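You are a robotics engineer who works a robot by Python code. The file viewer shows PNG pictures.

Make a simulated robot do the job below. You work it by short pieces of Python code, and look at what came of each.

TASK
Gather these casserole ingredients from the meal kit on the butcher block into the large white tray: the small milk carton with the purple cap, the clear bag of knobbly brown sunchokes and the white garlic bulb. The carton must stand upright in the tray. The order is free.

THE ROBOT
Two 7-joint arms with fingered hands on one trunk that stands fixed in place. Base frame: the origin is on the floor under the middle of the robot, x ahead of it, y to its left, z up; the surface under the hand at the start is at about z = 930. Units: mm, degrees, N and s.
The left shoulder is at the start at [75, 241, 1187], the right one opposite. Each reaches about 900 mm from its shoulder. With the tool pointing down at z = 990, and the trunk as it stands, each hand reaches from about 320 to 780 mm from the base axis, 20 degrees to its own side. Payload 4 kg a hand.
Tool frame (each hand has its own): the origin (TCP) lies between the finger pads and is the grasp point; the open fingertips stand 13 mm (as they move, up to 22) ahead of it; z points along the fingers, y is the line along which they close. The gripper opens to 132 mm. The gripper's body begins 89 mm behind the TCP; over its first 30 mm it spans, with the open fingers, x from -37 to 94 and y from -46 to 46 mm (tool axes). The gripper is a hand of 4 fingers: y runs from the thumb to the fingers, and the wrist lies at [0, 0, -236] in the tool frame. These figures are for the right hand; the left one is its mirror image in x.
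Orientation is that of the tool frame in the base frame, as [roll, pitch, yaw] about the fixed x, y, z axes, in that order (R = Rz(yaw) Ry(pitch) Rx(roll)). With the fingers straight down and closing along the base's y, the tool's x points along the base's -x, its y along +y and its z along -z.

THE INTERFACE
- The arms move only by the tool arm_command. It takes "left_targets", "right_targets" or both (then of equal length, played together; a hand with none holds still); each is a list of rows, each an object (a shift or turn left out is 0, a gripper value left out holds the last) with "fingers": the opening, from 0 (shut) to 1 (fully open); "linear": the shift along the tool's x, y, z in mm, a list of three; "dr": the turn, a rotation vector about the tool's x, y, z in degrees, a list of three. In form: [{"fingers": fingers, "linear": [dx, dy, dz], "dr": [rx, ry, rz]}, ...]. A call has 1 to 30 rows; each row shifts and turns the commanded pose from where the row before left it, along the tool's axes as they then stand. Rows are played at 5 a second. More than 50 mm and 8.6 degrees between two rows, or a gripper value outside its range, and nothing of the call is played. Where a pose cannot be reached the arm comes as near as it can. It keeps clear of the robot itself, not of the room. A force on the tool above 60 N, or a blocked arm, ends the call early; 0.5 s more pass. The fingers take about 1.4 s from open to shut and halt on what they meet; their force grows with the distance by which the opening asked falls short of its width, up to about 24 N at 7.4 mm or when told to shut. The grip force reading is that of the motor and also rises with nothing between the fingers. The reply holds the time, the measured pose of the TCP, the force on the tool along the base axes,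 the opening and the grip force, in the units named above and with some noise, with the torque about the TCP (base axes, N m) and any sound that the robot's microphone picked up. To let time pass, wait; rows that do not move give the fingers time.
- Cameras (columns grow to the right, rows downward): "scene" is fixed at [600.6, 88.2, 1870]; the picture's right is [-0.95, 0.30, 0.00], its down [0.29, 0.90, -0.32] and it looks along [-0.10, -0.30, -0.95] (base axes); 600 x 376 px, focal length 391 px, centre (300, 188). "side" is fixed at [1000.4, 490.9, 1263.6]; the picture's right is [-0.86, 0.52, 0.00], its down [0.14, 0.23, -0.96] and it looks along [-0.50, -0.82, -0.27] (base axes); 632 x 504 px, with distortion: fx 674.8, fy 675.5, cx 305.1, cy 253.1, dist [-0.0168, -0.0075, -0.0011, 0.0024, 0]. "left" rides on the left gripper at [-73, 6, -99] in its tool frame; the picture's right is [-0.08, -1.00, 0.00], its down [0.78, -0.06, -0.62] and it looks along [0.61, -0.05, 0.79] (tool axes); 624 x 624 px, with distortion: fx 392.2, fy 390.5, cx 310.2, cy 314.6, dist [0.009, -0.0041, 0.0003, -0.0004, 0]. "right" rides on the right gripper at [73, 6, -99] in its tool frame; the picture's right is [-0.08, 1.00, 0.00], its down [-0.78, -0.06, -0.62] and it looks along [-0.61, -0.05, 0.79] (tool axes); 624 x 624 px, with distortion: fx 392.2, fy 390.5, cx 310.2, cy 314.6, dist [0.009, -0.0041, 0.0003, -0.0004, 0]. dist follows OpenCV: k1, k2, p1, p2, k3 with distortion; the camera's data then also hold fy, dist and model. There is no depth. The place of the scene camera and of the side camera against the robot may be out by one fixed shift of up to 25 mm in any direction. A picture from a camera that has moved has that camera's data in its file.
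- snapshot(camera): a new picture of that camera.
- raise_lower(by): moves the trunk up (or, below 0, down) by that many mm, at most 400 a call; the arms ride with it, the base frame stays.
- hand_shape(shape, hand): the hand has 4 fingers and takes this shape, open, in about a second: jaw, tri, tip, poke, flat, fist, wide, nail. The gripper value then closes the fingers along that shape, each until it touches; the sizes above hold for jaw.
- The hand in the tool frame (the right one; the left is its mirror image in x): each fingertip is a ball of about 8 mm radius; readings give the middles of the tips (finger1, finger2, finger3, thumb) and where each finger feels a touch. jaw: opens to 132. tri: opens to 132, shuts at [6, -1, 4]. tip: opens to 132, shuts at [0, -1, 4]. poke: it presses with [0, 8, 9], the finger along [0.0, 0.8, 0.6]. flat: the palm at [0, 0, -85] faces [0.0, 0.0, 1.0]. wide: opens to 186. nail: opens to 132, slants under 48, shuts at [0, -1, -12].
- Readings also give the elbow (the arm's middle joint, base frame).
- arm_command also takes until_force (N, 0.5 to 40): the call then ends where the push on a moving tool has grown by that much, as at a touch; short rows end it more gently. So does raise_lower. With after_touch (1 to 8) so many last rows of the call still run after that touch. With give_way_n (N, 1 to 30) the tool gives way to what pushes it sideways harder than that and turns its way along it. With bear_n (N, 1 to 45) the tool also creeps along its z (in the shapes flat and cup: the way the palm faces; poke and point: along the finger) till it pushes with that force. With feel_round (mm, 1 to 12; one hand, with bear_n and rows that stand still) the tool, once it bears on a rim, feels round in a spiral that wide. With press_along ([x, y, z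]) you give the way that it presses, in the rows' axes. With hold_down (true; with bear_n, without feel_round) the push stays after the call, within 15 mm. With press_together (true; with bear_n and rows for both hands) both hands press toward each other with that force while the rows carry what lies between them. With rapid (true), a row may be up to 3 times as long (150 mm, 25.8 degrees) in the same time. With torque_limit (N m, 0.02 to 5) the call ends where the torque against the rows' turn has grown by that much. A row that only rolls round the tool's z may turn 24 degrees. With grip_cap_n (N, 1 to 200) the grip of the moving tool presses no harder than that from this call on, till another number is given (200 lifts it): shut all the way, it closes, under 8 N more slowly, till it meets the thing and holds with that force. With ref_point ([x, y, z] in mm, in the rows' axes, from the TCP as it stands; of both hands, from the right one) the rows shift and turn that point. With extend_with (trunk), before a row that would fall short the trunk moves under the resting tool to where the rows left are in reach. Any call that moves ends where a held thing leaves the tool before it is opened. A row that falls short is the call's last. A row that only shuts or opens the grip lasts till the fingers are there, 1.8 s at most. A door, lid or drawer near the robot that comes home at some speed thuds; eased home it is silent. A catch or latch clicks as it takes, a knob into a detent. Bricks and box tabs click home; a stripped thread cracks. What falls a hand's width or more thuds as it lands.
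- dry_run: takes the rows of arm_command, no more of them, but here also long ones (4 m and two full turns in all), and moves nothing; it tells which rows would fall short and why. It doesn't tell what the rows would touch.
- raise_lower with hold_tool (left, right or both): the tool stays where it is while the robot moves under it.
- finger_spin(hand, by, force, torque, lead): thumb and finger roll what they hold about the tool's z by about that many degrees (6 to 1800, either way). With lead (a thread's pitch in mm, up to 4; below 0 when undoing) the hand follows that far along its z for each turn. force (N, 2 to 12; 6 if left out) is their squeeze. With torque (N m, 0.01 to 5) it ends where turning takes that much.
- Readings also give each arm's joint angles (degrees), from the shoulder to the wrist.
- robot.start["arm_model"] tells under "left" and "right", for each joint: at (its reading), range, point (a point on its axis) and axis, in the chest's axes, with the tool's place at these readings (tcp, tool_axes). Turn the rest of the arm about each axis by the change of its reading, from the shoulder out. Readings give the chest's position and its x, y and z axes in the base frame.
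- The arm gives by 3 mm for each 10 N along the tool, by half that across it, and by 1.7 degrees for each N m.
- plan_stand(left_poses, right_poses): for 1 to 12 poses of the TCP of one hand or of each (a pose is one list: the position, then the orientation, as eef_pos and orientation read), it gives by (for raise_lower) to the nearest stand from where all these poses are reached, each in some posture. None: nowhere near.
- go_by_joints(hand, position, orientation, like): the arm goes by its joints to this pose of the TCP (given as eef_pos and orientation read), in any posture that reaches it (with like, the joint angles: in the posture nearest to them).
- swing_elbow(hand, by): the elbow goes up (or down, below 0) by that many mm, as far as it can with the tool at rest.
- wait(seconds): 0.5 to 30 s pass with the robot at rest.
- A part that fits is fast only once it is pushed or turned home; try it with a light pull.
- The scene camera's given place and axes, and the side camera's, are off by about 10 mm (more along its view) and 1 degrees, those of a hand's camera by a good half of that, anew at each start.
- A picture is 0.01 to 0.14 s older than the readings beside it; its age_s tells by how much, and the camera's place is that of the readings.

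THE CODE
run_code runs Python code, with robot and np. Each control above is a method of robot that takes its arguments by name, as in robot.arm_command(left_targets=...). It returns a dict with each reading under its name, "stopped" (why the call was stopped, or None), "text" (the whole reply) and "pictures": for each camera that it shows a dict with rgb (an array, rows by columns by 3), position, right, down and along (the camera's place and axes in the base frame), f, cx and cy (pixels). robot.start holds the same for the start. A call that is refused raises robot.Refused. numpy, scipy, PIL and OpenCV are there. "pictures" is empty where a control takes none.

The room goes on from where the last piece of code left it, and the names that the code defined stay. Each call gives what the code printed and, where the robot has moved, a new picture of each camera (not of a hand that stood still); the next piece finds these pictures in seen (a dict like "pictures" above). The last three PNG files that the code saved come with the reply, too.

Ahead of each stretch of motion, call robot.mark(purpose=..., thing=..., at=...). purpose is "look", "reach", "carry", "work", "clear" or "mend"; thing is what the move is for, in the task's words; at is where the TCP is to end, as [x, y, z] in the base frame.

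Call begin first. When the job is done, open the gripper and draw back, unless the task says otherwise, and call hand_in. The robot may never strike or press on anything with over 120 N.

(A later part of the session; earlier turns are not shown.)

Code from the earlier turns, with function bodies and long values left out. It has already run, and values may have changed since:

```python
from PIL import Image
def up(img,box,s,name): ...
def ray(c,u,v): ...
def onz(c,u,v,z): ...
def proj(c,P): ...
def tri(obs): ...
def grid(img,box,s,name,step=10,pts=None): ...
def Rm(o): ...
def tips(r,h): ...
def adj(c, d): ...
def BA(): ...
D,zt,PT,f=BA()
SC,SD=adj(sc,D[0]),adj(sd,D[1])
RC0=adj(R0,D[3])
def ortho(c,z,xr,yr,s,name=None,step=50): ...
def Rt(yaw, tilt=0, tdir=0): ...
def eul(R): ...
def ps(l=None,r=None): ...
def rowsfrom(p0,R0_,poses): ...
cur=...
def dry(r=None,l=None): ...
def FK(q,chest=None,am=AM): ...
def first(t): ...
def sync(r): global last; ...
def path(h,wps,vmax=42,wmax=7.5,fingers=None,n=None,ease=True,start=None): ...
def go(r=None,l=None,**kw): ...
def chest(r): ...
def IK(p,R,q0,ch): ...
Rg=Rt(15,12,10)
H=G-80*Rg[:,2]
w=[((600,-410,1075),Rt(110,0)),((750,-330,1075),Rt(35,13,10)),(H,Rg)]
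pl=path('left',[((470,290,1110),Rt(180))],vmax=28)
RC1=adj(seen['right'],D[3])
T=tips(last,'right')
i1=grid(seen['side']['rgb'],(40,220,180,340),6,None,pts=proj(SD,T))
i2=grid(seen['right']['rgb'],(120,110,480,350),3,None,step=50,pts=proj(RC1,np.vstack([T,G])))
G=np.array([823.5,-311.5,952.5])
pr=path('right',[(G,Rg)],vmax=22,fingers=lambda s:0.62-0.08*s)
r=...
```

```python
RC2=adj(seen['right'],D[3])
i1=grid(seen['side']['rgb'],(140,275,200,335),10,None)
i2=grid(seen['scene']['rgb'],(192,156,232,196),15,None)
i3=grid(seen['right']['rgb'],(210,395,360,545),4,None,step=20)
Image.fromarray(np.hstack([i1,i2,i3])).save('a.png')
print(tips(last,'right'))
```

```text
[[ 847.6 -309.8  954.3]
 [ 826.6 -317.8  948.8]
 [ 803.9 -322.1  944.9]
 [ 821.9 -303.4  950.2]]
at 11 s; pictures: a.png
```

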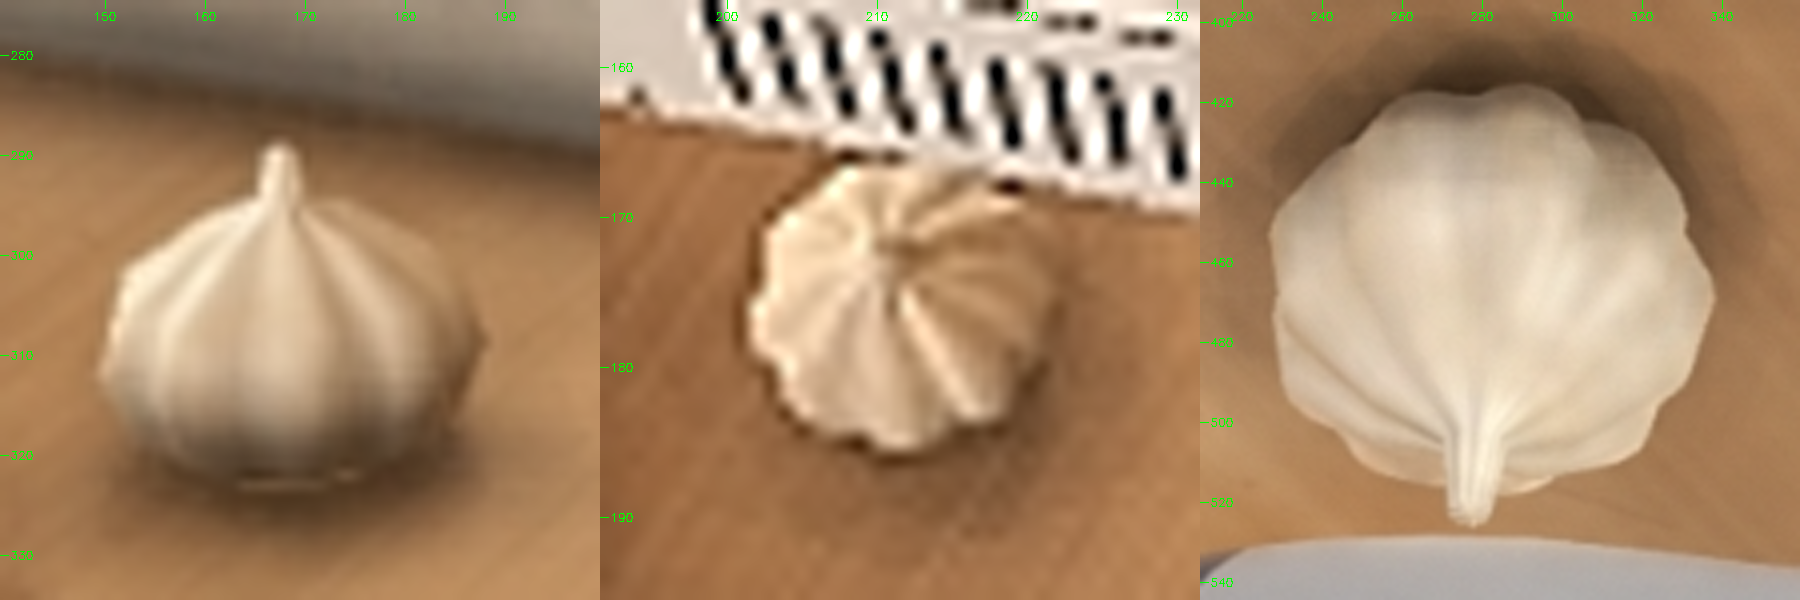

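```python
tp,e=tri([(SD,167.3,289.3),(SC,209.5,171),(RC2,276.7,523)]);print('tip',tp,e)
c,e=tri([(SD,168.5,309),(SC,211.6,175.5),(RC2,282.5,467)]);print('centre',c,e)
def atxy(cam,u,v,p):
    o,d=ray(cam,u,v);t=((p[:2]-o[:2])@d[:2])/(d[:2]@d[:2]);return o+t*d
for u,v in ((149.5,312),(187.8,308.5),(167.3,289),(167.5,297)): print(atxy(SD,u,v,c))
print(onz(SD,168,323.5,933.3))
im=grid(seen['right']['rgb'],(60,150,560,560),2,None,step=50,pts=proj(RC2,tips(last,'right')))
Image.fromarray(im).save('a.png')
```

```text
tip [ 727.6 -318.8  975.4] [1.1, 1.0, 1.9]
centre [ 728.2 -318.5  948. ] [1.3, 0.4, 1.4]
[ 751.1 -325.7  947. ]
[ 703.6 -309.2  948.1]
[ 727.4 -318.2  977. ]
[ 727.7 -318.3  965.9]
[ 733.1 -307.1  933.3]
at 11 s; pictures: a.png
```

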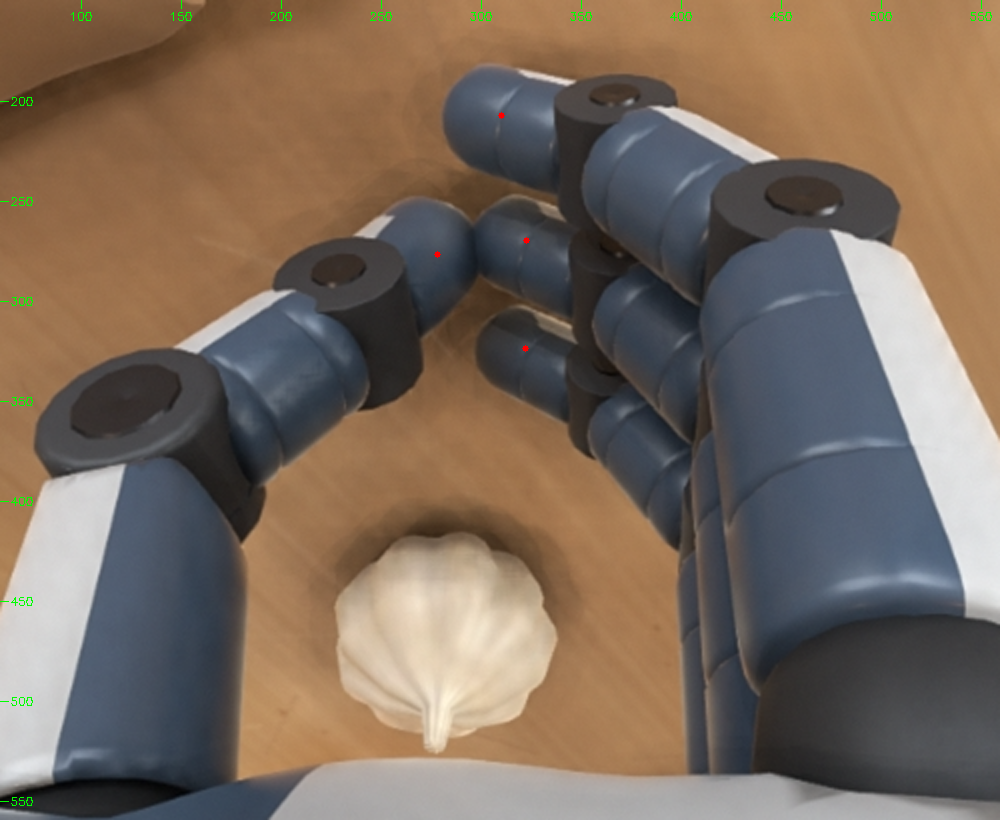

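```python
cmd=dict(cur)
G=np.array([728,-319,951.0]);Rg=Rt(15,0)
w=[((815,-312,1010),Rt(15,10,10)),((728,-319,1020),Rg),(G,Rg)]
pr=path('right',w,vmax=24,fingers=lambda s:min(0.56,0.14+s*1.1))
for a in pr: print(a[0],round(a[2],2))
print(first(dry(pr)))
robot.mark(purpose='mend',thing='white garlic bulb',at=[float(a) for a in G])
r=go(pr);print(r['text'])
```

```text
[ 821.1 -312.1  966.1] 0.14
[ 812.6 -312.5  988.2] 0.28
[ 797.  -313.5 1005.7] 0.42
[ 775.3 -315.2 1014.5] 0.55
[ 752.  -317.1 1012.7] 0.56
[ 735.8 -318.4  996.2] 0.56
[ 729.4 -318.9  973.5] 0.56
[ 728.1 -319.   958.1] 0.56
[ 728. -319.  951.] 0.56
every row is in reach
time: 14.6
left_eef_pos: [471.2, 289.6, 1107.7]
left_orientation: [-179.8, -0.4, -179.9]
left_force: [0.0, 0.1, 0.3]
left_ft_torque: [0.0, -0.02, -0.02]
left_width: 131.9
left_grasp_force: 0.1
left_shape: jaw
left_fingertips: [[-22.2, 73.9, 4.3], [-0.4, 73.6, 4.9], [23.3, 74.7, 5.3], [-0.1, -76.0, 3.5]]
left_joint angles: [166.1, 58.2, 76.2, 110.1, -52.7, -109.4, 145.2]
left_elbow: [284.8, 515.8, 1219.5]
right_eef_pos: [728.8, -317.9, 952.2]
right_orientation: [-179.9, -0.2, 15.2]
right_force: [0.1, 0.0, 0.3]
right_ft_torque: [0.01, -0.01, 0.0]
right_width: 73.1
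right_grasp_force: 0.1
right_shape: jaw
right_fingertips: [[22.6, 45.2, 4.6], [0.6, 45.5, 5.3], [-23.5, 44.4, 5.0], [0.6, -46.1, 3.7]]
right_joint angles: [152.3, -8.1, -30.2, 63.5, 29.5, -73.1, 51.1]
right_elbow: [436.3, -207.3, 1254.3]
right joints allow a turn about the tool's z of: [130.0, -260.0]
trunk travel left (down, up): [-80.0, 271.0]
chest position: [135.6, 0.3, 1070.1]
chest axes: [[0.9151, 0.0, -0.4032], [0.0, 1.0, 0.0], [0.4032, 0.0, 0.9151]]
at 15 s; pictures: scene, right, side
```

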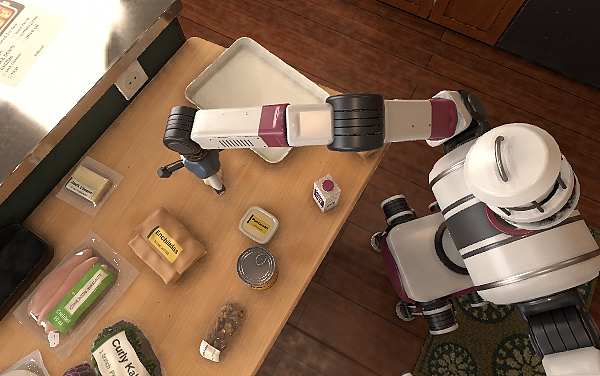

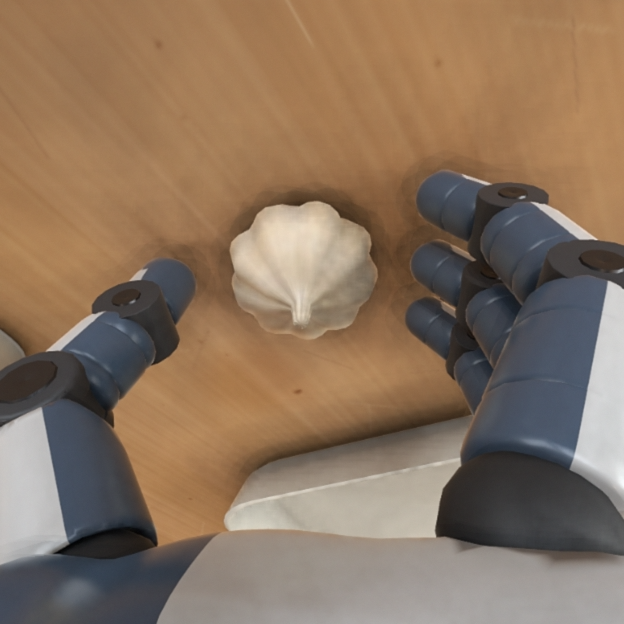

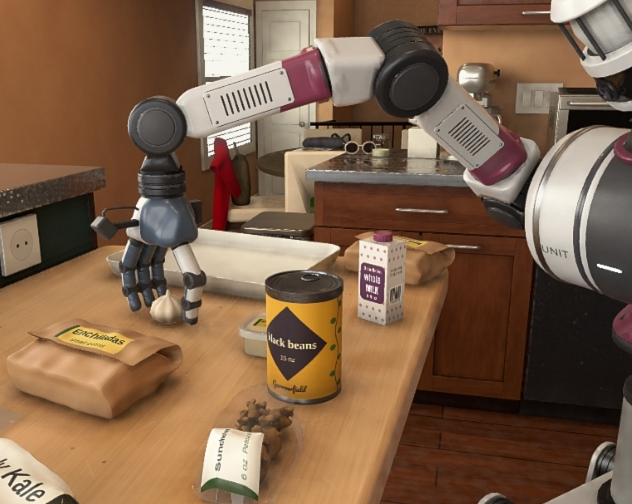

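```python
r=robot.arm_command(right_targets=[{'linear':[0,0,1.0],'fingers':0.47},{'fingers':0.30}],grip_cap_n=7);sync(r);print(r['text'])
```

```text
time: 16.1
left_eef_pos: [471.2, 289.6, 1107.7]
left_orientation: [-179.8, -0.4, 180.0]
left_force: [-0.4, -0.6, -0.1]
left_ft_torque: [0.02, -0.03, 0.01]
left_width: 131.9
left_grasp_force: 0.1
left_shape: jaw
left_fingertips: [[-22.2, 73.9, 4.3], [-0.4, 73.6, 4.9], [23.3, 74.7, 5.3], [-0.1, -76.0, 3.5]]
left_joint angles: [166.1, 58.2, 76.2, 110.1, -52.7, -109.4, 145.2]
left_elbow: [284.8, 515.8, 1219.5]
right_eef_pos: [728.2, -319.3, 949.8]
right_orientation: [-179.9, -0.2, 15.3]
right_force: [-0.8, -0.4, 0.7]
right_ft_torque: [-0.01, -0.01, -0.04]
right_width: 42.7
right_grasp_force: 7.3
right_shape: jaw
right_fingertips: [[23.4, 26.2, 4.0], [1.0, 33.7, 4.5], [-22.5, 25.5, 4.5], [-0.1, -30.2, 2.7]]
right_touch: [-, [-1.3, 27.1, 4.9], -, [0.6, -22.2, 3.0]]
right_joint angles: [152.2, -8.1, -30.1, 63.6, 29.5, -72.8, 51.1]
right_elbow: [436.3, -207.3, 1254.3]
right joints allow a turn about the tool's z of: [130.0, -260.0]
trunk travel left (down, up): [-80.0, 271.0]
chest position: [135.6, 0.3, 1070.1]
chest axes: [[0.9151, 0.0, -0.4032], [0.0, 1.0, 0.0], [0.4032, 0.0, 0.9151]]
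at 16 s; pictures: scene, right, side
```

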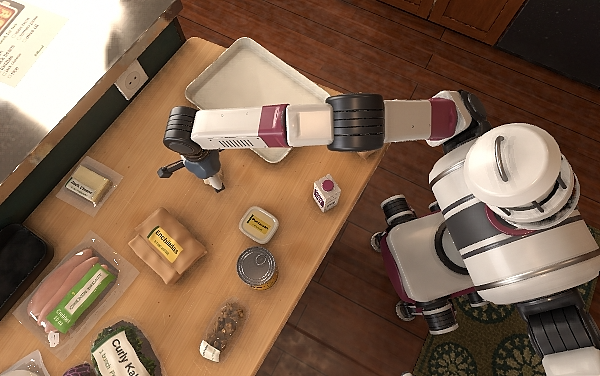

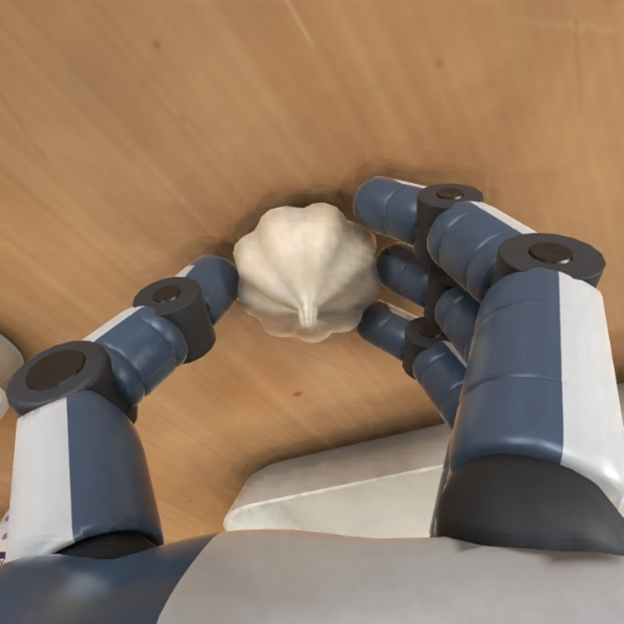

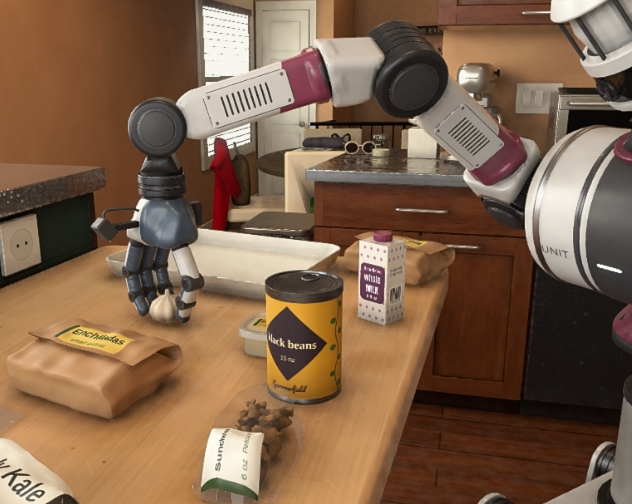

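```python
cmd=dict(cur)
TC=np.array([560,-497.]);U=np.array([.575,-.818]);V=np.array([.818,.575])
def tray(u,v,z): return np.r_[TC+u*U+v*V,z]
Pg=tray(88,40,954);Rp=Rt(25)
w=[((728,-319,1030),cur['right'][1]),(tray(88,40,1035),Rp),(tray(88,40,965),Rp)]
pr=path('right',w,vmax=32)
print(len(pr),first(dry(pr)))
robot.mark(purpose='carry',thing='white garlic bulb',at=[float(a) for a in Pg])
r=go(pr);print(r['stopped'],r['right_eef_pos'],r['right_width'],r['right_grasp_force'],r['right_force'],r.get('right_touch'))
if not r['stopped'] and r['right_grasp_force']>4:
    r=robot.arm_command(right_targets=[{'linear':[0,0,3]}]*6,until_force=2);sync(r)
print(r['text'])
```

```text
12 every row is in reach
None [643.8, -546.1, 963.1] 41.9 7.3 [0.4, 0.4, -0.6] [None, [-0.4, 27.5, 5.1], None, [1.6, -22.2, 2.6]]
time: 20.5
left_eef_pos: [471.2, 289.7, 1107.6]
left_orientation: [-179.8, -0.4, -179.9]
left_force: [-0.1, -0.8, -0.9]
left_ft_torque: [0.02, -0.01, 0.01]
left_width: 131.9
left_grasp_force: 0.1
left_shape: jaw
left_fingertips: [[-22.2, 73.9, 4.3], [-0.4, 73.6, 4.9], [23.3, 74.7, 5.3], [-0.1, -76.0, 3.5]]
left_joint angles: [166.1, 58.2, 76.2, 110.1, -52.7, -109.4, 145.2]
left_elbow: [284.8, 515.8, 1219.5]
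right_eef_pos: [644.3, -545.2, 953.3]
right_orientation: [-179.8, 0.4, 25.0]
right_force: [0.1, -0.8, -0.7]
right_ft_torque: [-0.01, -0.04, 0.0]
right_width: 41.7
right_grasp_force: 7.2
right_shape: jaw
right_fingertips: [[23.2, 25.6, 4.2], [-0.5, 32.4, 5.0], [-22.9, 24.6, 3.1], [-0.1, -30.2, 2.7]]
right_touch: [-, [-0.8, 26.4, 5.2], -, [0.4, -22.2, 2.5]]
right_joint angles: [157.2, 15.2, -35.7, 63.9, 16.8, -70.8, 23.9]
right_elbow: [407.8, -347.6, 1268.8]
right joints allow a turn about the tool's z of: [170.0, -230.0]
trunk travel left (down, up): [-82.0, 269.0]
chest position: [135.5, 0.3, 1070.1]
chest axes: [[0.9151, 0.0, -0.4033], [0.0, 1.0, 0.0], [0.4033, 0.0, 0.9151]]
stopped in row 6 (right hand): the force on the tool changed by as much as was asked; the commanded pose now lies on the row's line, as far along as the tool got
at 21 s; pictures: scene, right, side
```

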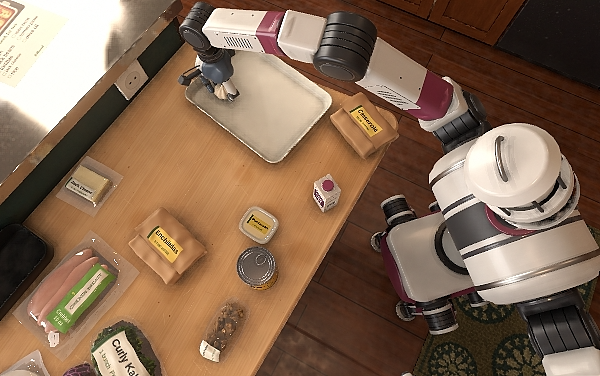

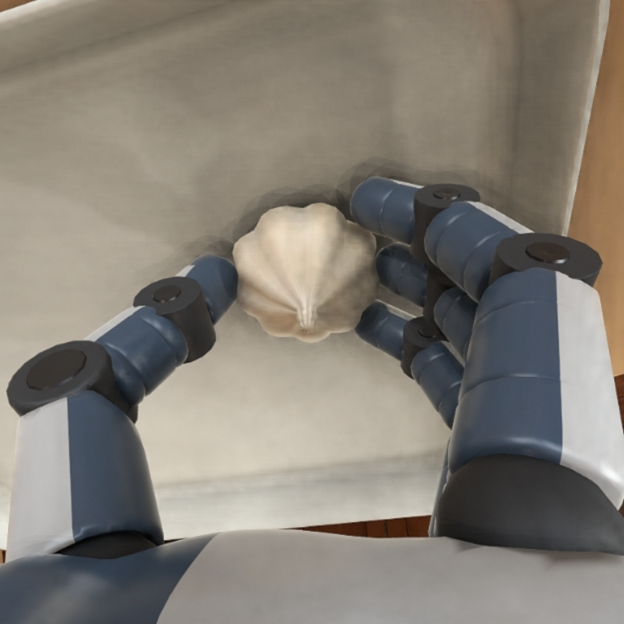

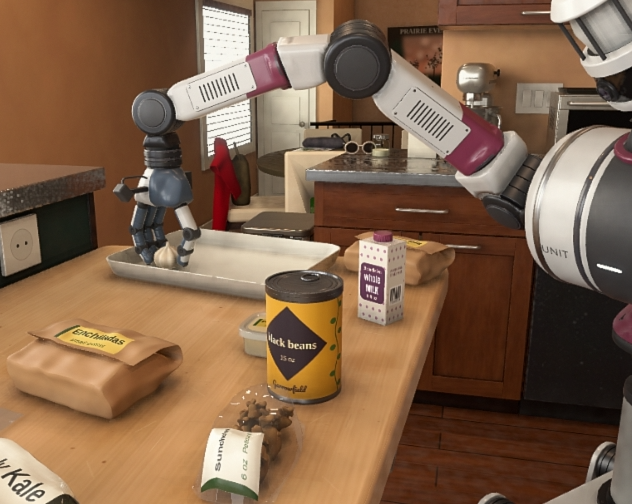

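```python
cmd=dict(cur)
B=np.array([781,43,960.])
for t,td in ((14,30),(16,35),(18,35),(20,40)):
    Rb=Rt(45,t,td);Hb=B-88*Rb[:,2]
    w=[(cur['right'][0]+[0,0,110],cur['right'][1]),((720,-230,1125),Rt(38,16,20)),((750,15,1125),Rt(45,t+6,td)),(Hb,Rb)]
    pr=path('right',w,vmax=44)
    print(t,td,len(pr),first(dry(pr+[(B,Rb)])))
q=np.array(last['right_joint angles'])
for a in pr+[(B,Rb)]:
    q,e=IK(a[0],a[1],q,chest(last));print(a[0],q,round(e,1),FK(q,chest(last))[2][3])
```

```text
14 30 18 every row is in reach
16 35 18 every row is in reach
18 35 18 every row is in reach
20 40 18 every row is in reach
[ 644.7 -543.6  974.4] [158.3  15.  -36.2  62.2  16.4 -73.6  24.3] 0.0 [ 404.1 -346.9 1273.8]
[ 648. -530. 1014.] [160.9  13.4 -36.5  60.1  16.2 -78.   25.2] 0.0 [ 396.  -338.  1287.1]
[ 654.4 -503.1 1045.9] [163.7  10.7 -35.8  60.2  16.8 -80.2  26.4] 0.0 [ 388.  -322.  1301.5]
[ 662.8 -468.3 1068.3] [166.2   7.4 -34.3  61.9  18.  -80.6  27.6] 0.0 [ 380.1 -301.8 1314.6]
[ 672.  -430.  1083.5] [168.3   3.9 -32.4  64.1  19.6 -79.8  28.8] 0.0 [ 372.7 -280.2 1325.2]
[ 681.6 -390.  1093.7] [170.    0.2 -30.5  66.3  21.9 -78.5  29.8] 0.0 [ 366.4 -257.6 1332.7]
[ 691.1 -349.5 1101.3] [170.   -5.5 -32.6  68.   28.7 -78.3  28.3] 0.0 [ 366.  -224.3 1333.1]
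[ 700.1 -308.7 1108. ] [170.  -10.5 -33.8  69.   34.5 -78.5  27.7] 0.0 [ 364.2 -194.9 1331. ]
[ 708.7 -267.6 1113.8] [170.  -14.9 -34.2  69.3  39.4 -78.7  28. ] 0.0 [ 361.6 -169.2 1327.4]
[ 716.6 -226.3 1118.6] [170.  -18.7 -34.   68.9  43.6 -78.8  28.9] 0.0 [ 358.6 -147.1 1322.8]
[ 723.8 -184.7 1122.2] [170.  -21.8 -33.   67.9  46.9 -78.7  30.5] 0.0 [ 355.6 -128.5 1317.8]
[ 730.3 -143.  1124.4] [170.  -23.  -29.4  65.2  47.2 -78.   34. ] 2.2 [ 354.8 -120.5 1314.7]
[ 735.8 -101.  1124.9] [170.  -23.  -23.6  62.   45.3 -76.5  38.6] 4.3 [ 355.3 -118.  1313.1]
[ 741.2  -59.2 1121. ] [170.  -23.  -17.   59.8  42.3 -73.4  43. ] 3.4 [ 355.6 -114.9 1311.3]
[ 747.2  -19.6 1108. ] [169.5 -23.   -9.7  58.7  38.  -69.1  47.3] 0.0 [ 357.7 -111.5 1307.8]
[ 753.3   11.2 1080.3] [166.  -23.   -4.3  55.6  32.8 -66.6  51.8] 0.0 [ 371.8 -108.9 1293.9]
[ 756.6   21.6 1055.1] [163.2 -23.   -1.8  54.1  29.2 -65.4  54.1] 0.0 [ 382.8 -107.7 1282.3]
[ 757.9   23.7 1042.7] [161.8 -23.   -1.1  53.6  27.7 -65.   54.9] 0.0 [ 387.9 -107.3 1276.7]
[781.  43. 960.] [152.1 -23.    2.5  50.7  21.7 -57.2  57.9] 0.0 [ 420.2 -105.6 1233.7]
at 21 s; pictures: scene, side
```

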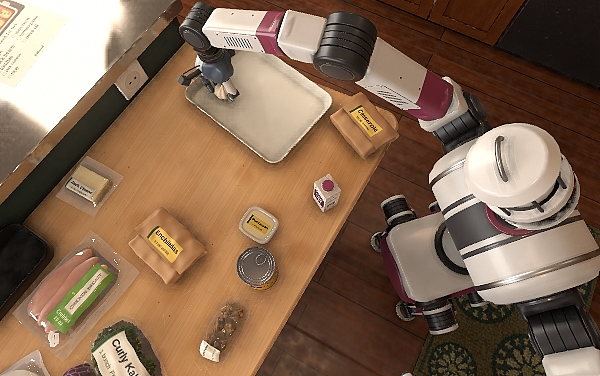

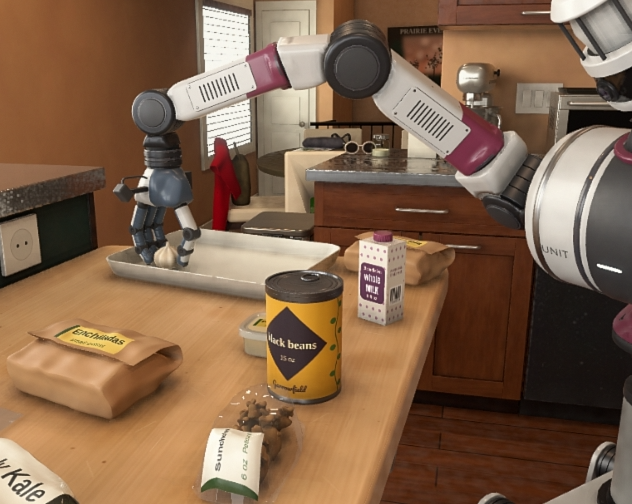

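```python
t,td=14,35
Rb=Rt(45,t,td);Hb=B-88*Rb[:,2]
w=[(cur['right'][0]+[0,0,110],cur['right'][1]),((725,-230,1115),Rt(38,14,20)),((755,18,1120),Rt(45,t+6,td)),(Hb,Rb)]
pr=path('right',w,vmax=44,fingers=lambda s:0.52+0.3*np.clip((s-.15)/.6,0,1))
d=first(dry(pr+[(B,Rb)]));print(d)
assert d.startswith('every')
robot.mark(purpose='clear',thing='white garlic bulb',at=[float(a) for a in cur['right'][0]])
r=robot.arm_command(right_targets=[{'fingers':0.52}]);print(r['right_width'],r['stopped'],r['right_eef_pos'])
robot.mark(purpose='reach',thing='clear bag of sunchokes',at=[float(a) for a in B])
r=go(pr);print(r['text'])
```

```text
right hand would fall short: row 11, 12, 13, 14, 15, 16, 17, 18, 19 (row 11: the arm would meet the robot's body; short by 34.0 mm and 2.0 degrees; another posture of the arm reaches the last pose; with extend_with the robot looks
Traceback (most recent call last):
  File "code22", line 7, in <module>
    assert d.startswith('every')
           ~~~~~~~~~~~~^^^^^^^^^
AssertionError
at 21 s; pictures: scene, side
```

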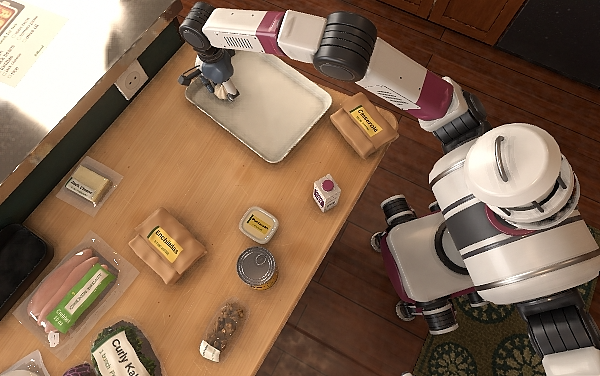

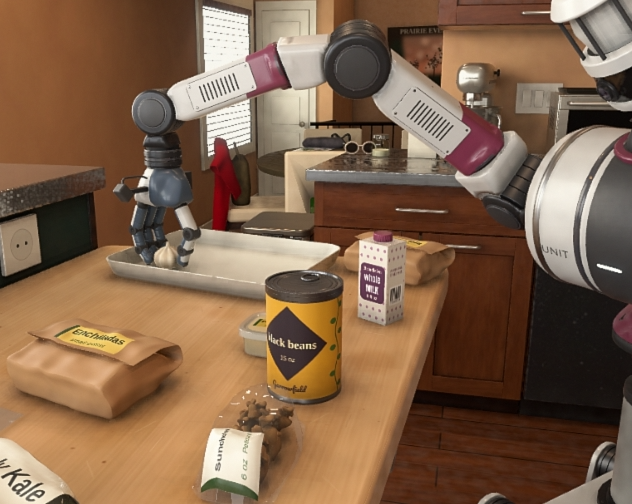

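```python
def clear_can(pr,cen=np.array([674.5,-54.5]),rad=40,top=1052,op=110,extra=None):
    # smallest distance from points of the hand to the can
    hp=[[x,y,z] for x in(-32,0,32) for y,z in((op/2+16,13),(-op/2-16,13),(op/2+25,-40),(-op/2-25,-40),(46,-89),(-46,-89),(op/2,13),(-op/2,13))]+[[-40,0,-89],[-40,0,-140],[-45,0,-236]]
    if extra is not None: hp=hp+list(extra)
    hp=np.array(hp,float);m=1e9
    for a in pr:
        W=a[0]+hp@a[1].T
        dr=np.maximum(np.linalg.norm(W[:,:2]-cen,axis=1)-rad,0);dz=np.maximum(W[:,2]-top,0)
        m=min(m,np.hypot(dr,dz).min())
    return round(m,1)
for x1,z1,x2,z2,t1,t2 in ((745,1085,775,1085,12,15),(760,1075,780,1075,12,15),(760,1075,780,1075,16,18),(770,1070,785,1070,12,15),(730,1100,765,1100,10,15),(745,1085,775,1085,8,14),(745,1085,775,1085,18,20)):
    w=[(cur['right'][0]+[0,0,100],cur['right'][1]),((x1,-250,z1),Rt(38,t1,20)),((x2,5,z2),Rt(45,t2,td)),(Hb,Rb)]
    pr=path('right',w,vmax=44,fingers=lambda s:0.52+0.3*np.clip((s-.15)/.6,0,1))
    print((x1,z1,x2,z2,t1,t2),len(pr),clear_can(pr),first(dry(pr+[(B,Rb)]))[:150])
```

```text
(745, 1085, 775, 1085, 12, 15) 17 8.3 every row is in reach
(760, 1075, 780, 1075, 12, 15) 17 0.0 every row is in reach
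(760, 1075, 780, 1075, 16, 18) 17 0.0 every row is in reach
(770, 1070, 785, 1070, 12, 15) 17 0.0 every row is in reach
(730, 1100, 765, 1100, 10, 15) 17 17.7 every row is in reach
(745, 1085, 775, 1085, 8, 14) 17 9.3 every row is in reach
(745, 1085, 775, 1085, 18, 20) 17 4.5 every row is in reach
at 21 s; pictures: scene, side
```

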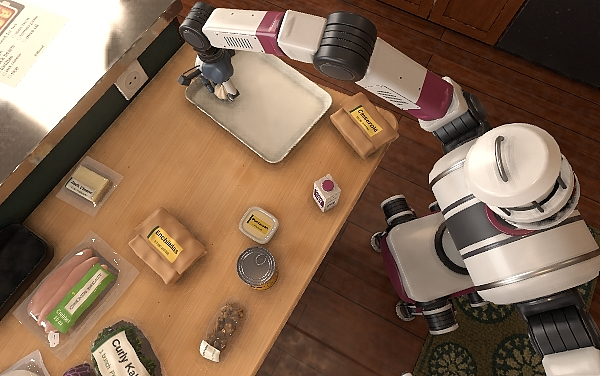

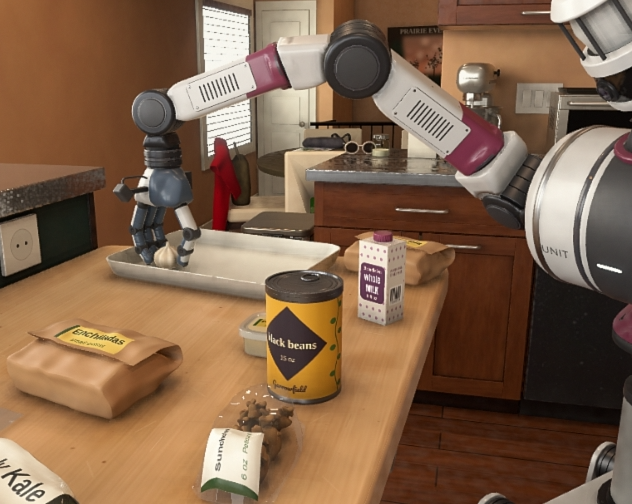

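```python
cands={}
for x1,z1,x2,z2,t1,t2 in ((750,1105,775,1112,12,18),(755,1110,775,1118,14,19),(760,1110,780,1115,14,20),(745,1110,770,1115,11,17),(765,1115,785,1120,16,22)):
    w=[(cur['right'][0]+[0,0,100],cur['right'][1]),((x1,-250,z1),Rt(38,t1,20)),((x2,20,z2),Rt(45,t2,td)),(Hb,Rb)]
    pr=path('right',w,vmax=44,fingers=lambda s:0.52+0.3*np.clip((s-.55)/.35,0,1))
    cands[(x1,z1)]=pr
    print((x1,z1,x2,z2,t1,t2),len(pr),clear_can(pr),clear_can(pr,op=80),first(dry(pr+[(B,Rb)]))[:150])
```

```text
(750, 1105, 775, 1112, 12, 18) 18 30.0 30.8 every row is in reach
(755, 1110, 775, 1118, 14, 19) 18 34.2 35.1 every row is in reach
(760, 1110, 780, 1115, 14, 20) 18 31.9 33.2 every row is in reach
(745, 1110, 770, 1115, 11, 17) 18 34.0 33.4 every row is in reach
(765, 1115, 785, 1120, 16, 22) 18 35.7 37.6 every row is in reach
at 21 s; pictures: scene, side
```

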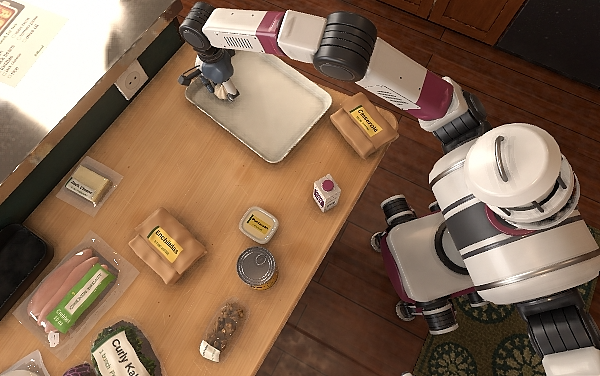

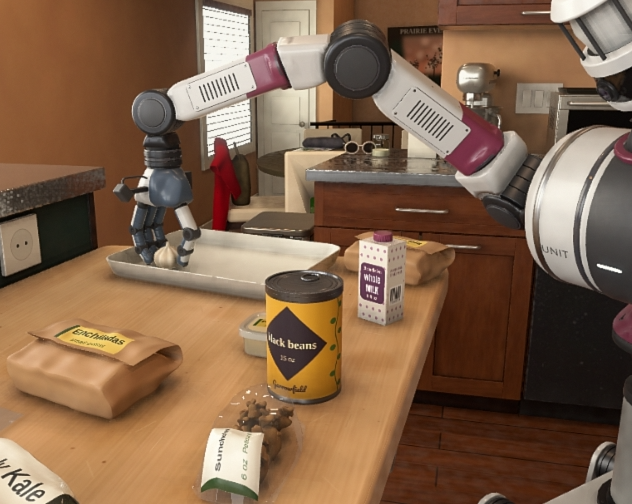

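```python
Hb2=np.array([770,32,1085.]);Rh=Rt(45,17,35)
w=[(cur['right'][0]+[0,0,100],cur['right'][1]),((755,-270,1110),Rt(38,14,20)),((772,-10,1115),Rt(45,19,td)),(Hb2,Rh)]
pr=path('right',w,vmax=44,fingers=lambda s:0.52+0.3*np.clip((s-.45)/.45,0,1))
d=first(dry(pr+[(B,Rb)]));print(len(pr),clear_can(pr),d)
assert d.startswith('every')
robot.mark(purpose='clear',thing='white garlic bulb',at=[float(a) for a in cur['right'][0]])
r=robot.arm_command(right_targets=[{'fingers':0.52}]);print(r['right_width'],r['stopped'],r['right_eef_pos'])
robot.mark(purpose='reach',thing='clear bag of sunchokes',at=[float(a) for a in B])
r=go(pr);print(r['text'])
```

```text
17 31.9 every row is in reach
67.5 None [644.9, -545.8, 954.9]
time: 27.1
left_eef_pos: [471.2, 289.8, 1107.8]
left_orientation: [-179.8, -0.4, -179.9]
left_force: [0.5, 0.2, 0.0]
left_ft_torque: [0.04, 0.01, 0.01]
left_width: 131.9
left_grasp_force: 0.0
left_shape: jaw
left_fingertips: [[-22.2, 73.9, 4.3], [-0.4, 73.6, 4.9], [23.3, 74.7, 5.3], [-0.1, -76.0, 3.5]]
left_joint angles: [165.7, 58.2, 76.5, 110.1, -52.8, -109.5, 145.3]
left_elbow: [284.8, 515.8, 1219.5]
right_eef_pos: [769.3, 30.8, 1085.1]
right_orientation: [176.6, -17.0, 45.4]
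right_force: [0.2, -0.1, -0.3]
right_ft_torque: [-0.02, 0.0, 0.03]
right_width: 107.2
right_grasp_force: 0.0
right_shape: jaw
right_fingertips: [[23.2, 62.9, 6.0], [-0.2, 60.4, 5.7], [-23.4, 60.7, 5.2], [-0.6, -63.6, 3.5]]
right_joint angles: [147.5, -9.8, 50.7, 30.5, -35.9, -82.3, 77.9]
right_elbow: [441.8, -160.6, 1231.0]
right joints allow a turn about the tool's z of: [100.0, -250.0]
trunk travel left (down, up): [-82.0, 269.0]
chest position: [135.3, 0.4, 1070.5]
chest axes: [[0.9156, 0.0, -0.4021], [0.0, 1.0, 0.0], [0.4021, 0.0001, 0.9156]]
at 27 s; pictures: scene, right, side
```

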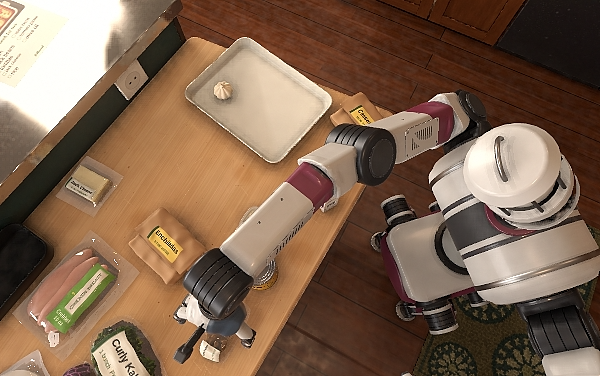

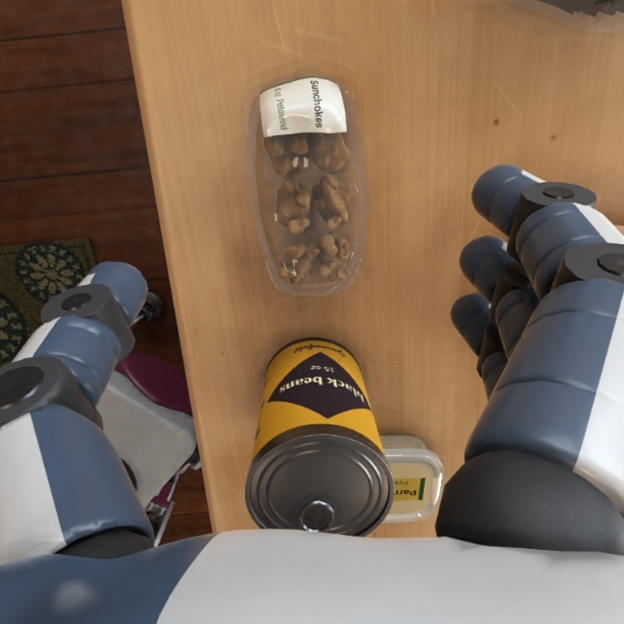

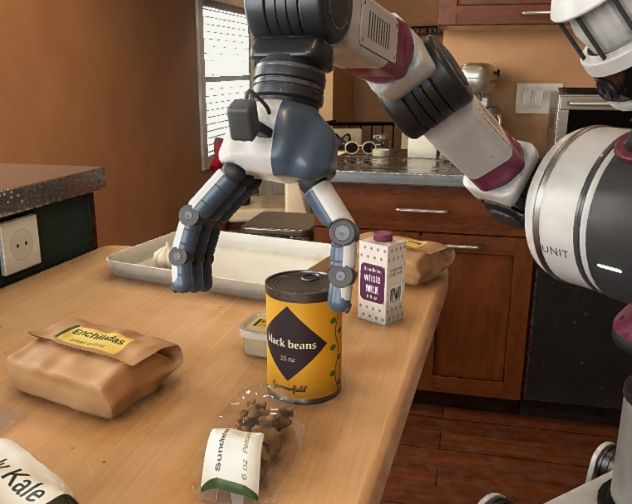

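```python
RC3=adj(seen['right'],D[3]);img3=seen['right']
print('lab1',tri([(RC3,346.5,131),(SD,212,428)]),'lab2',tri([(RC3,263,137),(SD,263.5,433)]))
print('knot2',onz(RC3,497,122,933.3))
i1=grid(seen['right']['rgb'],(220,50,400,310),4,None,step=20)
i2=ortho(RC3,950,(700,870),(-40,130),6.1,None,step=20)
h=min(i1.shape[0],i2.shape[0]);Image.fromarray(np.hstack([i1[:h],i2[:h]])).save('a.png')
```

```text
lab1 (array([822.8,  46.6, 980.8]), [0.6, 0.6]) lab2 (array([792.5,  78.4, 983.2]), [1.0, 1.0])
knot2 [893.6 -25.7 933.3]
at 27 s; pictures: a.png
```

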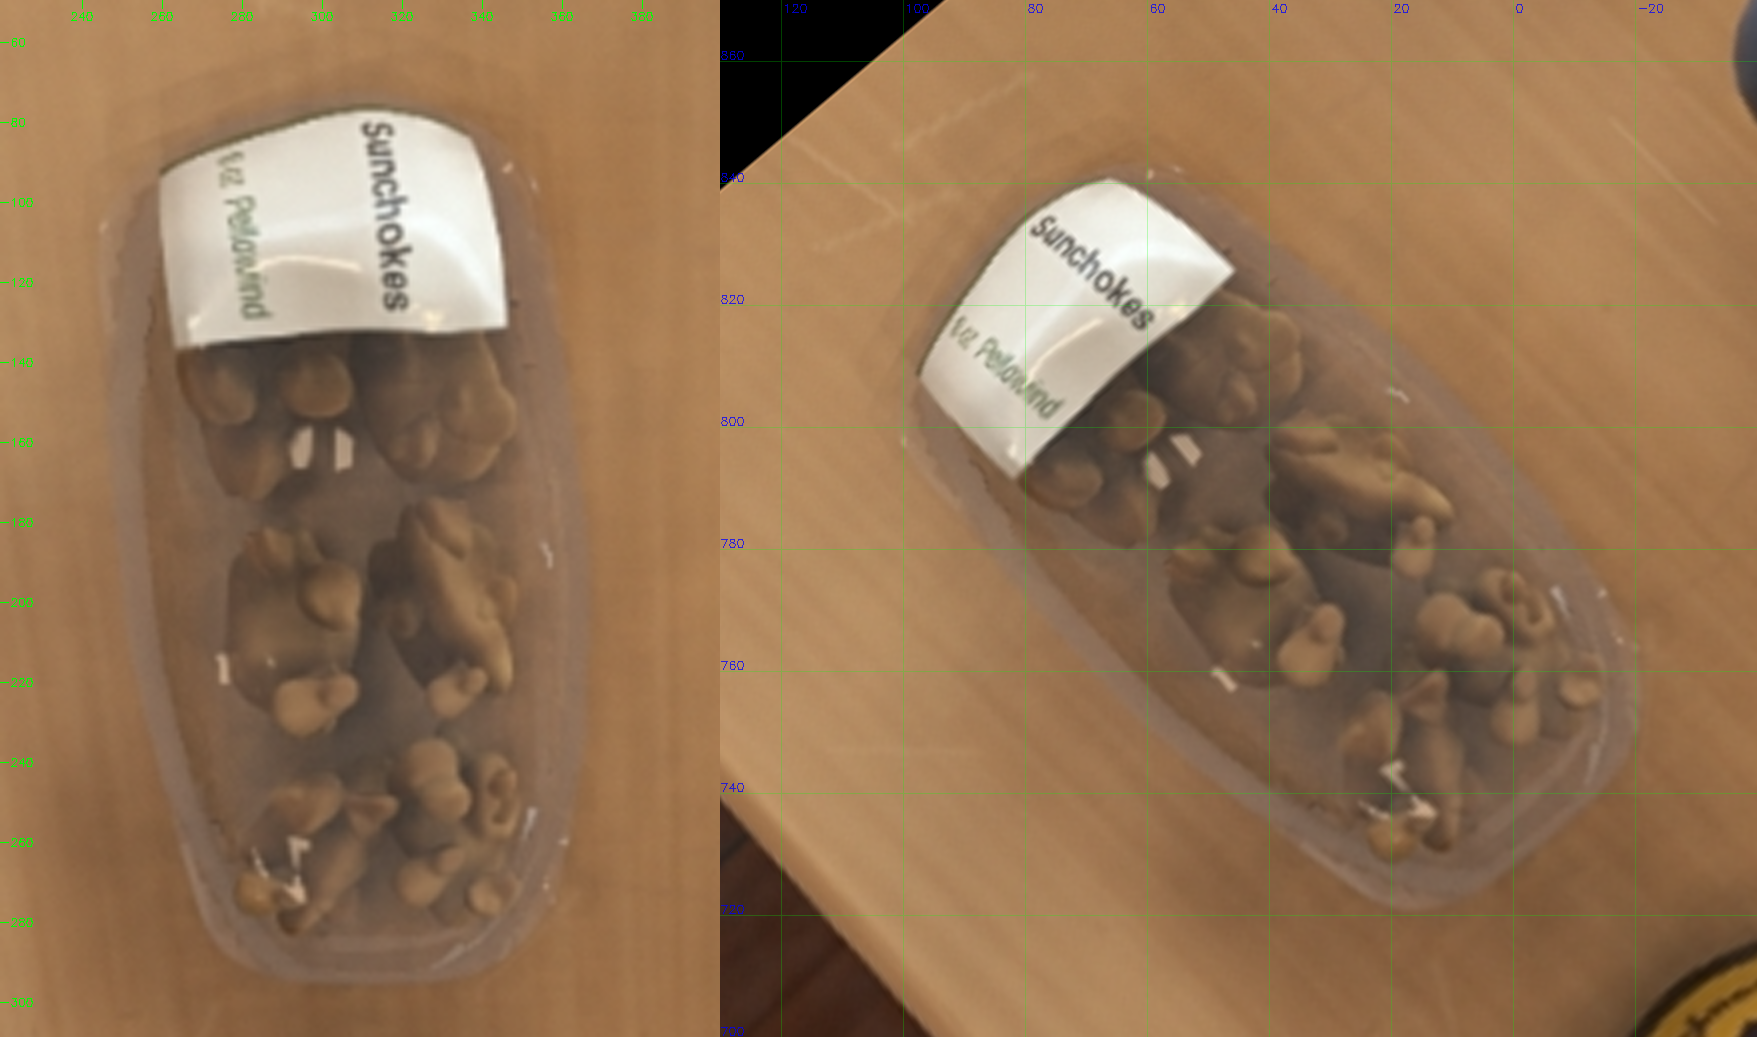

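```python
cmd=dict(cur)
B=np.array([780,41.5,957.]);Rb=Rt(45,14,42)
pr=path('right',[(B-60*Rb[:,2],Rb),(B,Rb)],vmax=26,fingers=lambda s:0.82-0.06*s)
print(len(pr),clear_can(pr),dry(pr))
q=np.array(last['right_joint angles'])
for a in pr:
    q,e=IK(a[0],a[1],q,chest(last));print(a[0],q,round(e,1),FK(q,chest(last))[2][3])
```

```text
7 37.5 every row is in reach
right fingertips at the last pose, as now bent (base frame): [[839.0, 16.0, 957.0], [823.0, 0.0, 952.0], [807.0, -15.0, 946.0], [734.0, 88.0, 953.0]]
[ 769.4   31.  1073.2] [147.1  -9.2  50.5  32.3 -35.9 -81.3  78.3] 0.0 [ 444.  -162.8 1230.9]
[ 770.    31.9 1049.5] [145.9  -8.6  50.2  34.8 -36.1 -79.3  78.9] 0.0 [ 448.4 -166.6 1224.8]
[ 771.3   33.4 1025.9] [144.3  -8.3  49.7  36.5 -36.3 -77.4  79.3] 0.0 [ 453.  -168.4 1216.9]
[ 773.4   35.4 1002.4] [142.6  -8.3  49.3  37.4 -36.7 -75.6  79.6] 0.0 [ 457.7 -168.4 1207.4]
[776.4  38.2 979. ] [140.6  -8.6  48.7  37.7 -37.1 -73.8  79.7] 0.0 [ 462.3 -166.7 1196.4]
[778.8  40.4 963.9] [139.2  -9.   48.3  37.5 -37.4 -72.7  79.7] 0.0 [ 465.2 -164.8 1188.5]
[780.   41.5 957. ] [138.5  -9.2  48.2  37.4 -37.5 -72.2  79.7] 0.0 [ 466.4 -163.7 1184.7]
at 27 s; pictures: scene, side
```

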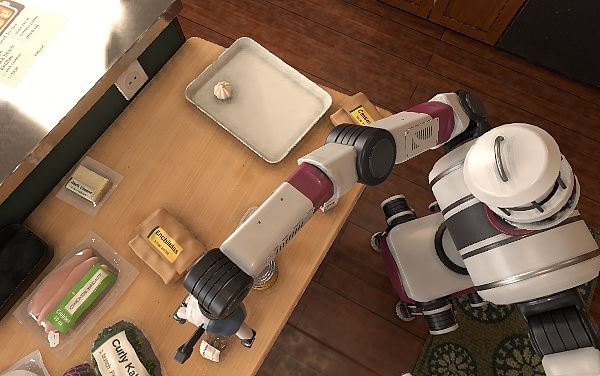

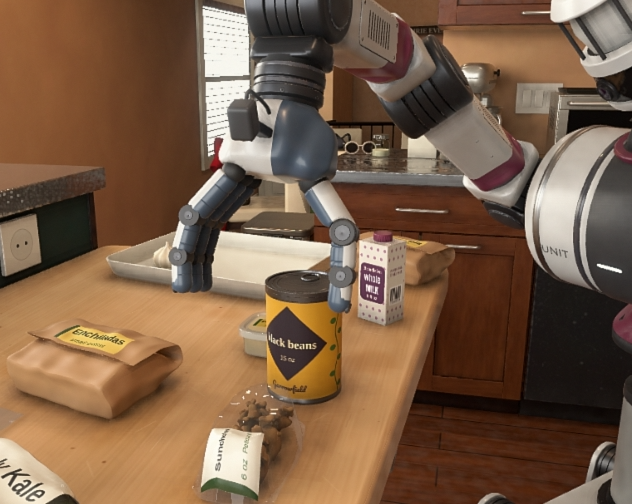

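```python
robot.mark(purpose='reach',thing='clear bag of sunchokes',at=[float(a) for a in B])
r=go(pr);print(r['text']);print(tips(r,'right'))
```

```text
time: 28.9
left_eef_pos: [471.1, 289.6, 1107.9]
left_orientation: [-179.8, -0.4, -179.9]
left_force: [-0.8, 0.1, 0.0]
left_ft_torque: [0.01, 0.03, 0.02]
left_width: 131.9
left_grasp_force: 0.1
left_shape: jaw
left_fingertips: [[-22.2, 73.9, 4.3], [-0.4, 73.6, 4.9], [23.3, 74.7, 5.3], [-0.1, -76.0, 3.5]]
left_joint angles: [165.9, 58.2, 76.6, 110.1, -52.7, -109.6, 145.3]
left_elbow: [285.0, 515.4, 1221.7]
right_eef_pos: [778.0, 42.6, 956.0]
right_orientation: [179.3, -14.2, 45.2]
right_force: [0.2, -0.3, -0.2]
right_ft_torque: [0.02, 0.03, 0.0]
right_width: 100.8
right_grasp_force: 0.1
right_shape: jaw
right_fingertips: [[23.1, 58.5, 6.1], [0.1, 58.2, 4.9], [-23.4, 58.2, 6.0], [-0.1, -58.5, 4.6]]
right_joint angles: [138.7, -8.9, 48.7, 37.9, -38.1, -71.9, 80.1]
right_elbow: [466.2, -165.9, 1185.8]
right joints allow a turn about the tool's z of: [100.0, -250.0]
trunk travel left (down, up): [-82.0, 269.0]
chest position: [135.6, 0.3, 1069.9]
chest axes: [[0.9149, 0.0, -0.4037], [0.0, 1.0, 0.0], [0.4037, 0.0, 0.9149]]
[[836.3  18.2 956.4]
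 [820.1   2.3 952. ]
 [804.3 -13.6 945.1]
 [737.4  84.6 950.8]]
at 29 s; pictures: scene, right, side
```

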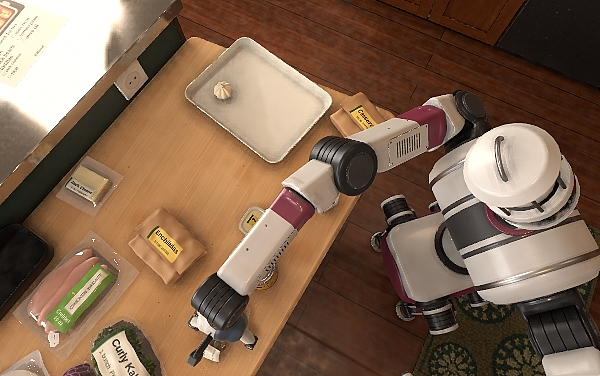

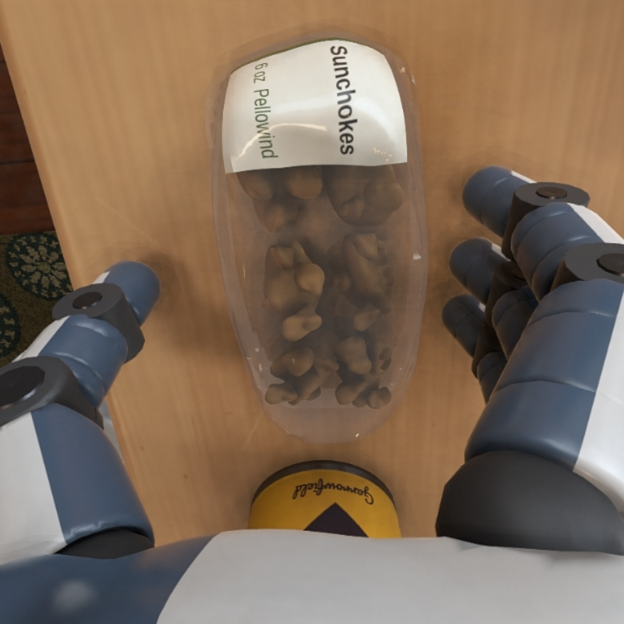

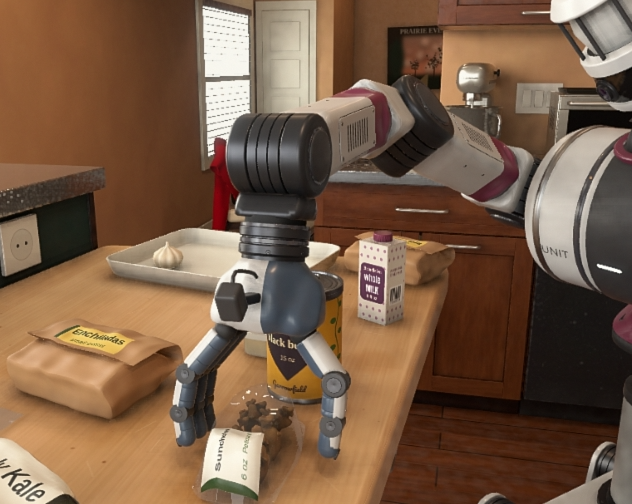

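```python
r=robot.arm_command(right_targets=[{'linear':[1,5,0],'fingers':0.68},{'fingers':0.25}],grip_cap_n=14);sync(r);print(r['text'])
```

```text
time: 30.5
left_eef_pos: [471.2, 289.6, 1107.7]
left_orientation: [-179.8, -0.4, 180.0]
left_force: [0.4, 0.1, 0.4]
left_ft_torque: [-0.01, 0.01, 0.0]
left_width: 131.9
left_grasp_force: 0.2
left_shape: jaw
left_fingertips: [[-22.2, 73.9, 4.3], [-0.4, 73.6, 4.9], [23.3, 74.7, 5.3], [-0.1, -76.0, 3.5]]
left_joint angles: [165.9, 58.2, 76.6, 110.1, -52.7, -109.6, 145.3]
left_elbow: [285.0, 517.7, 1217.8]
right_eef_pos: [782.7, 39.3, 957.6]
right_orientation: [179.3, -14.2, 45.2]
right_force: [-0.3, 0.6, 0.0]
right_ft_torque: [0.04, -0.03, 0.0]
right_width: 44.2
right_grasp_force: 10.3
right_shape: jaw
right_fingertips: [[22.8, 26.6, 5.6], [-0.1, 26.7, 4.8], [-23.6, 27.1, 5.3], [0.6, -34.5, 4.8]]
right_joint angles: [137.9, -9.3, 48.6, 35.8, -38.0, -72.8, 79.1]
right_elbow: [467.9, -162.4, 1181.6]
right joints allow a turn about the tool's z of: [100.0, -250.0]
trunk travel left (down, up): [-82.0, 269.0]
chest position: [135.7, 0.3, 1069.8]
chest axes: [[0.9148, 0.0, -0.404], [0.0, 1.0, 0.0], [0.404, 0.0, 0.9148]]
at 31 s; pictures: scene, right, side
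```

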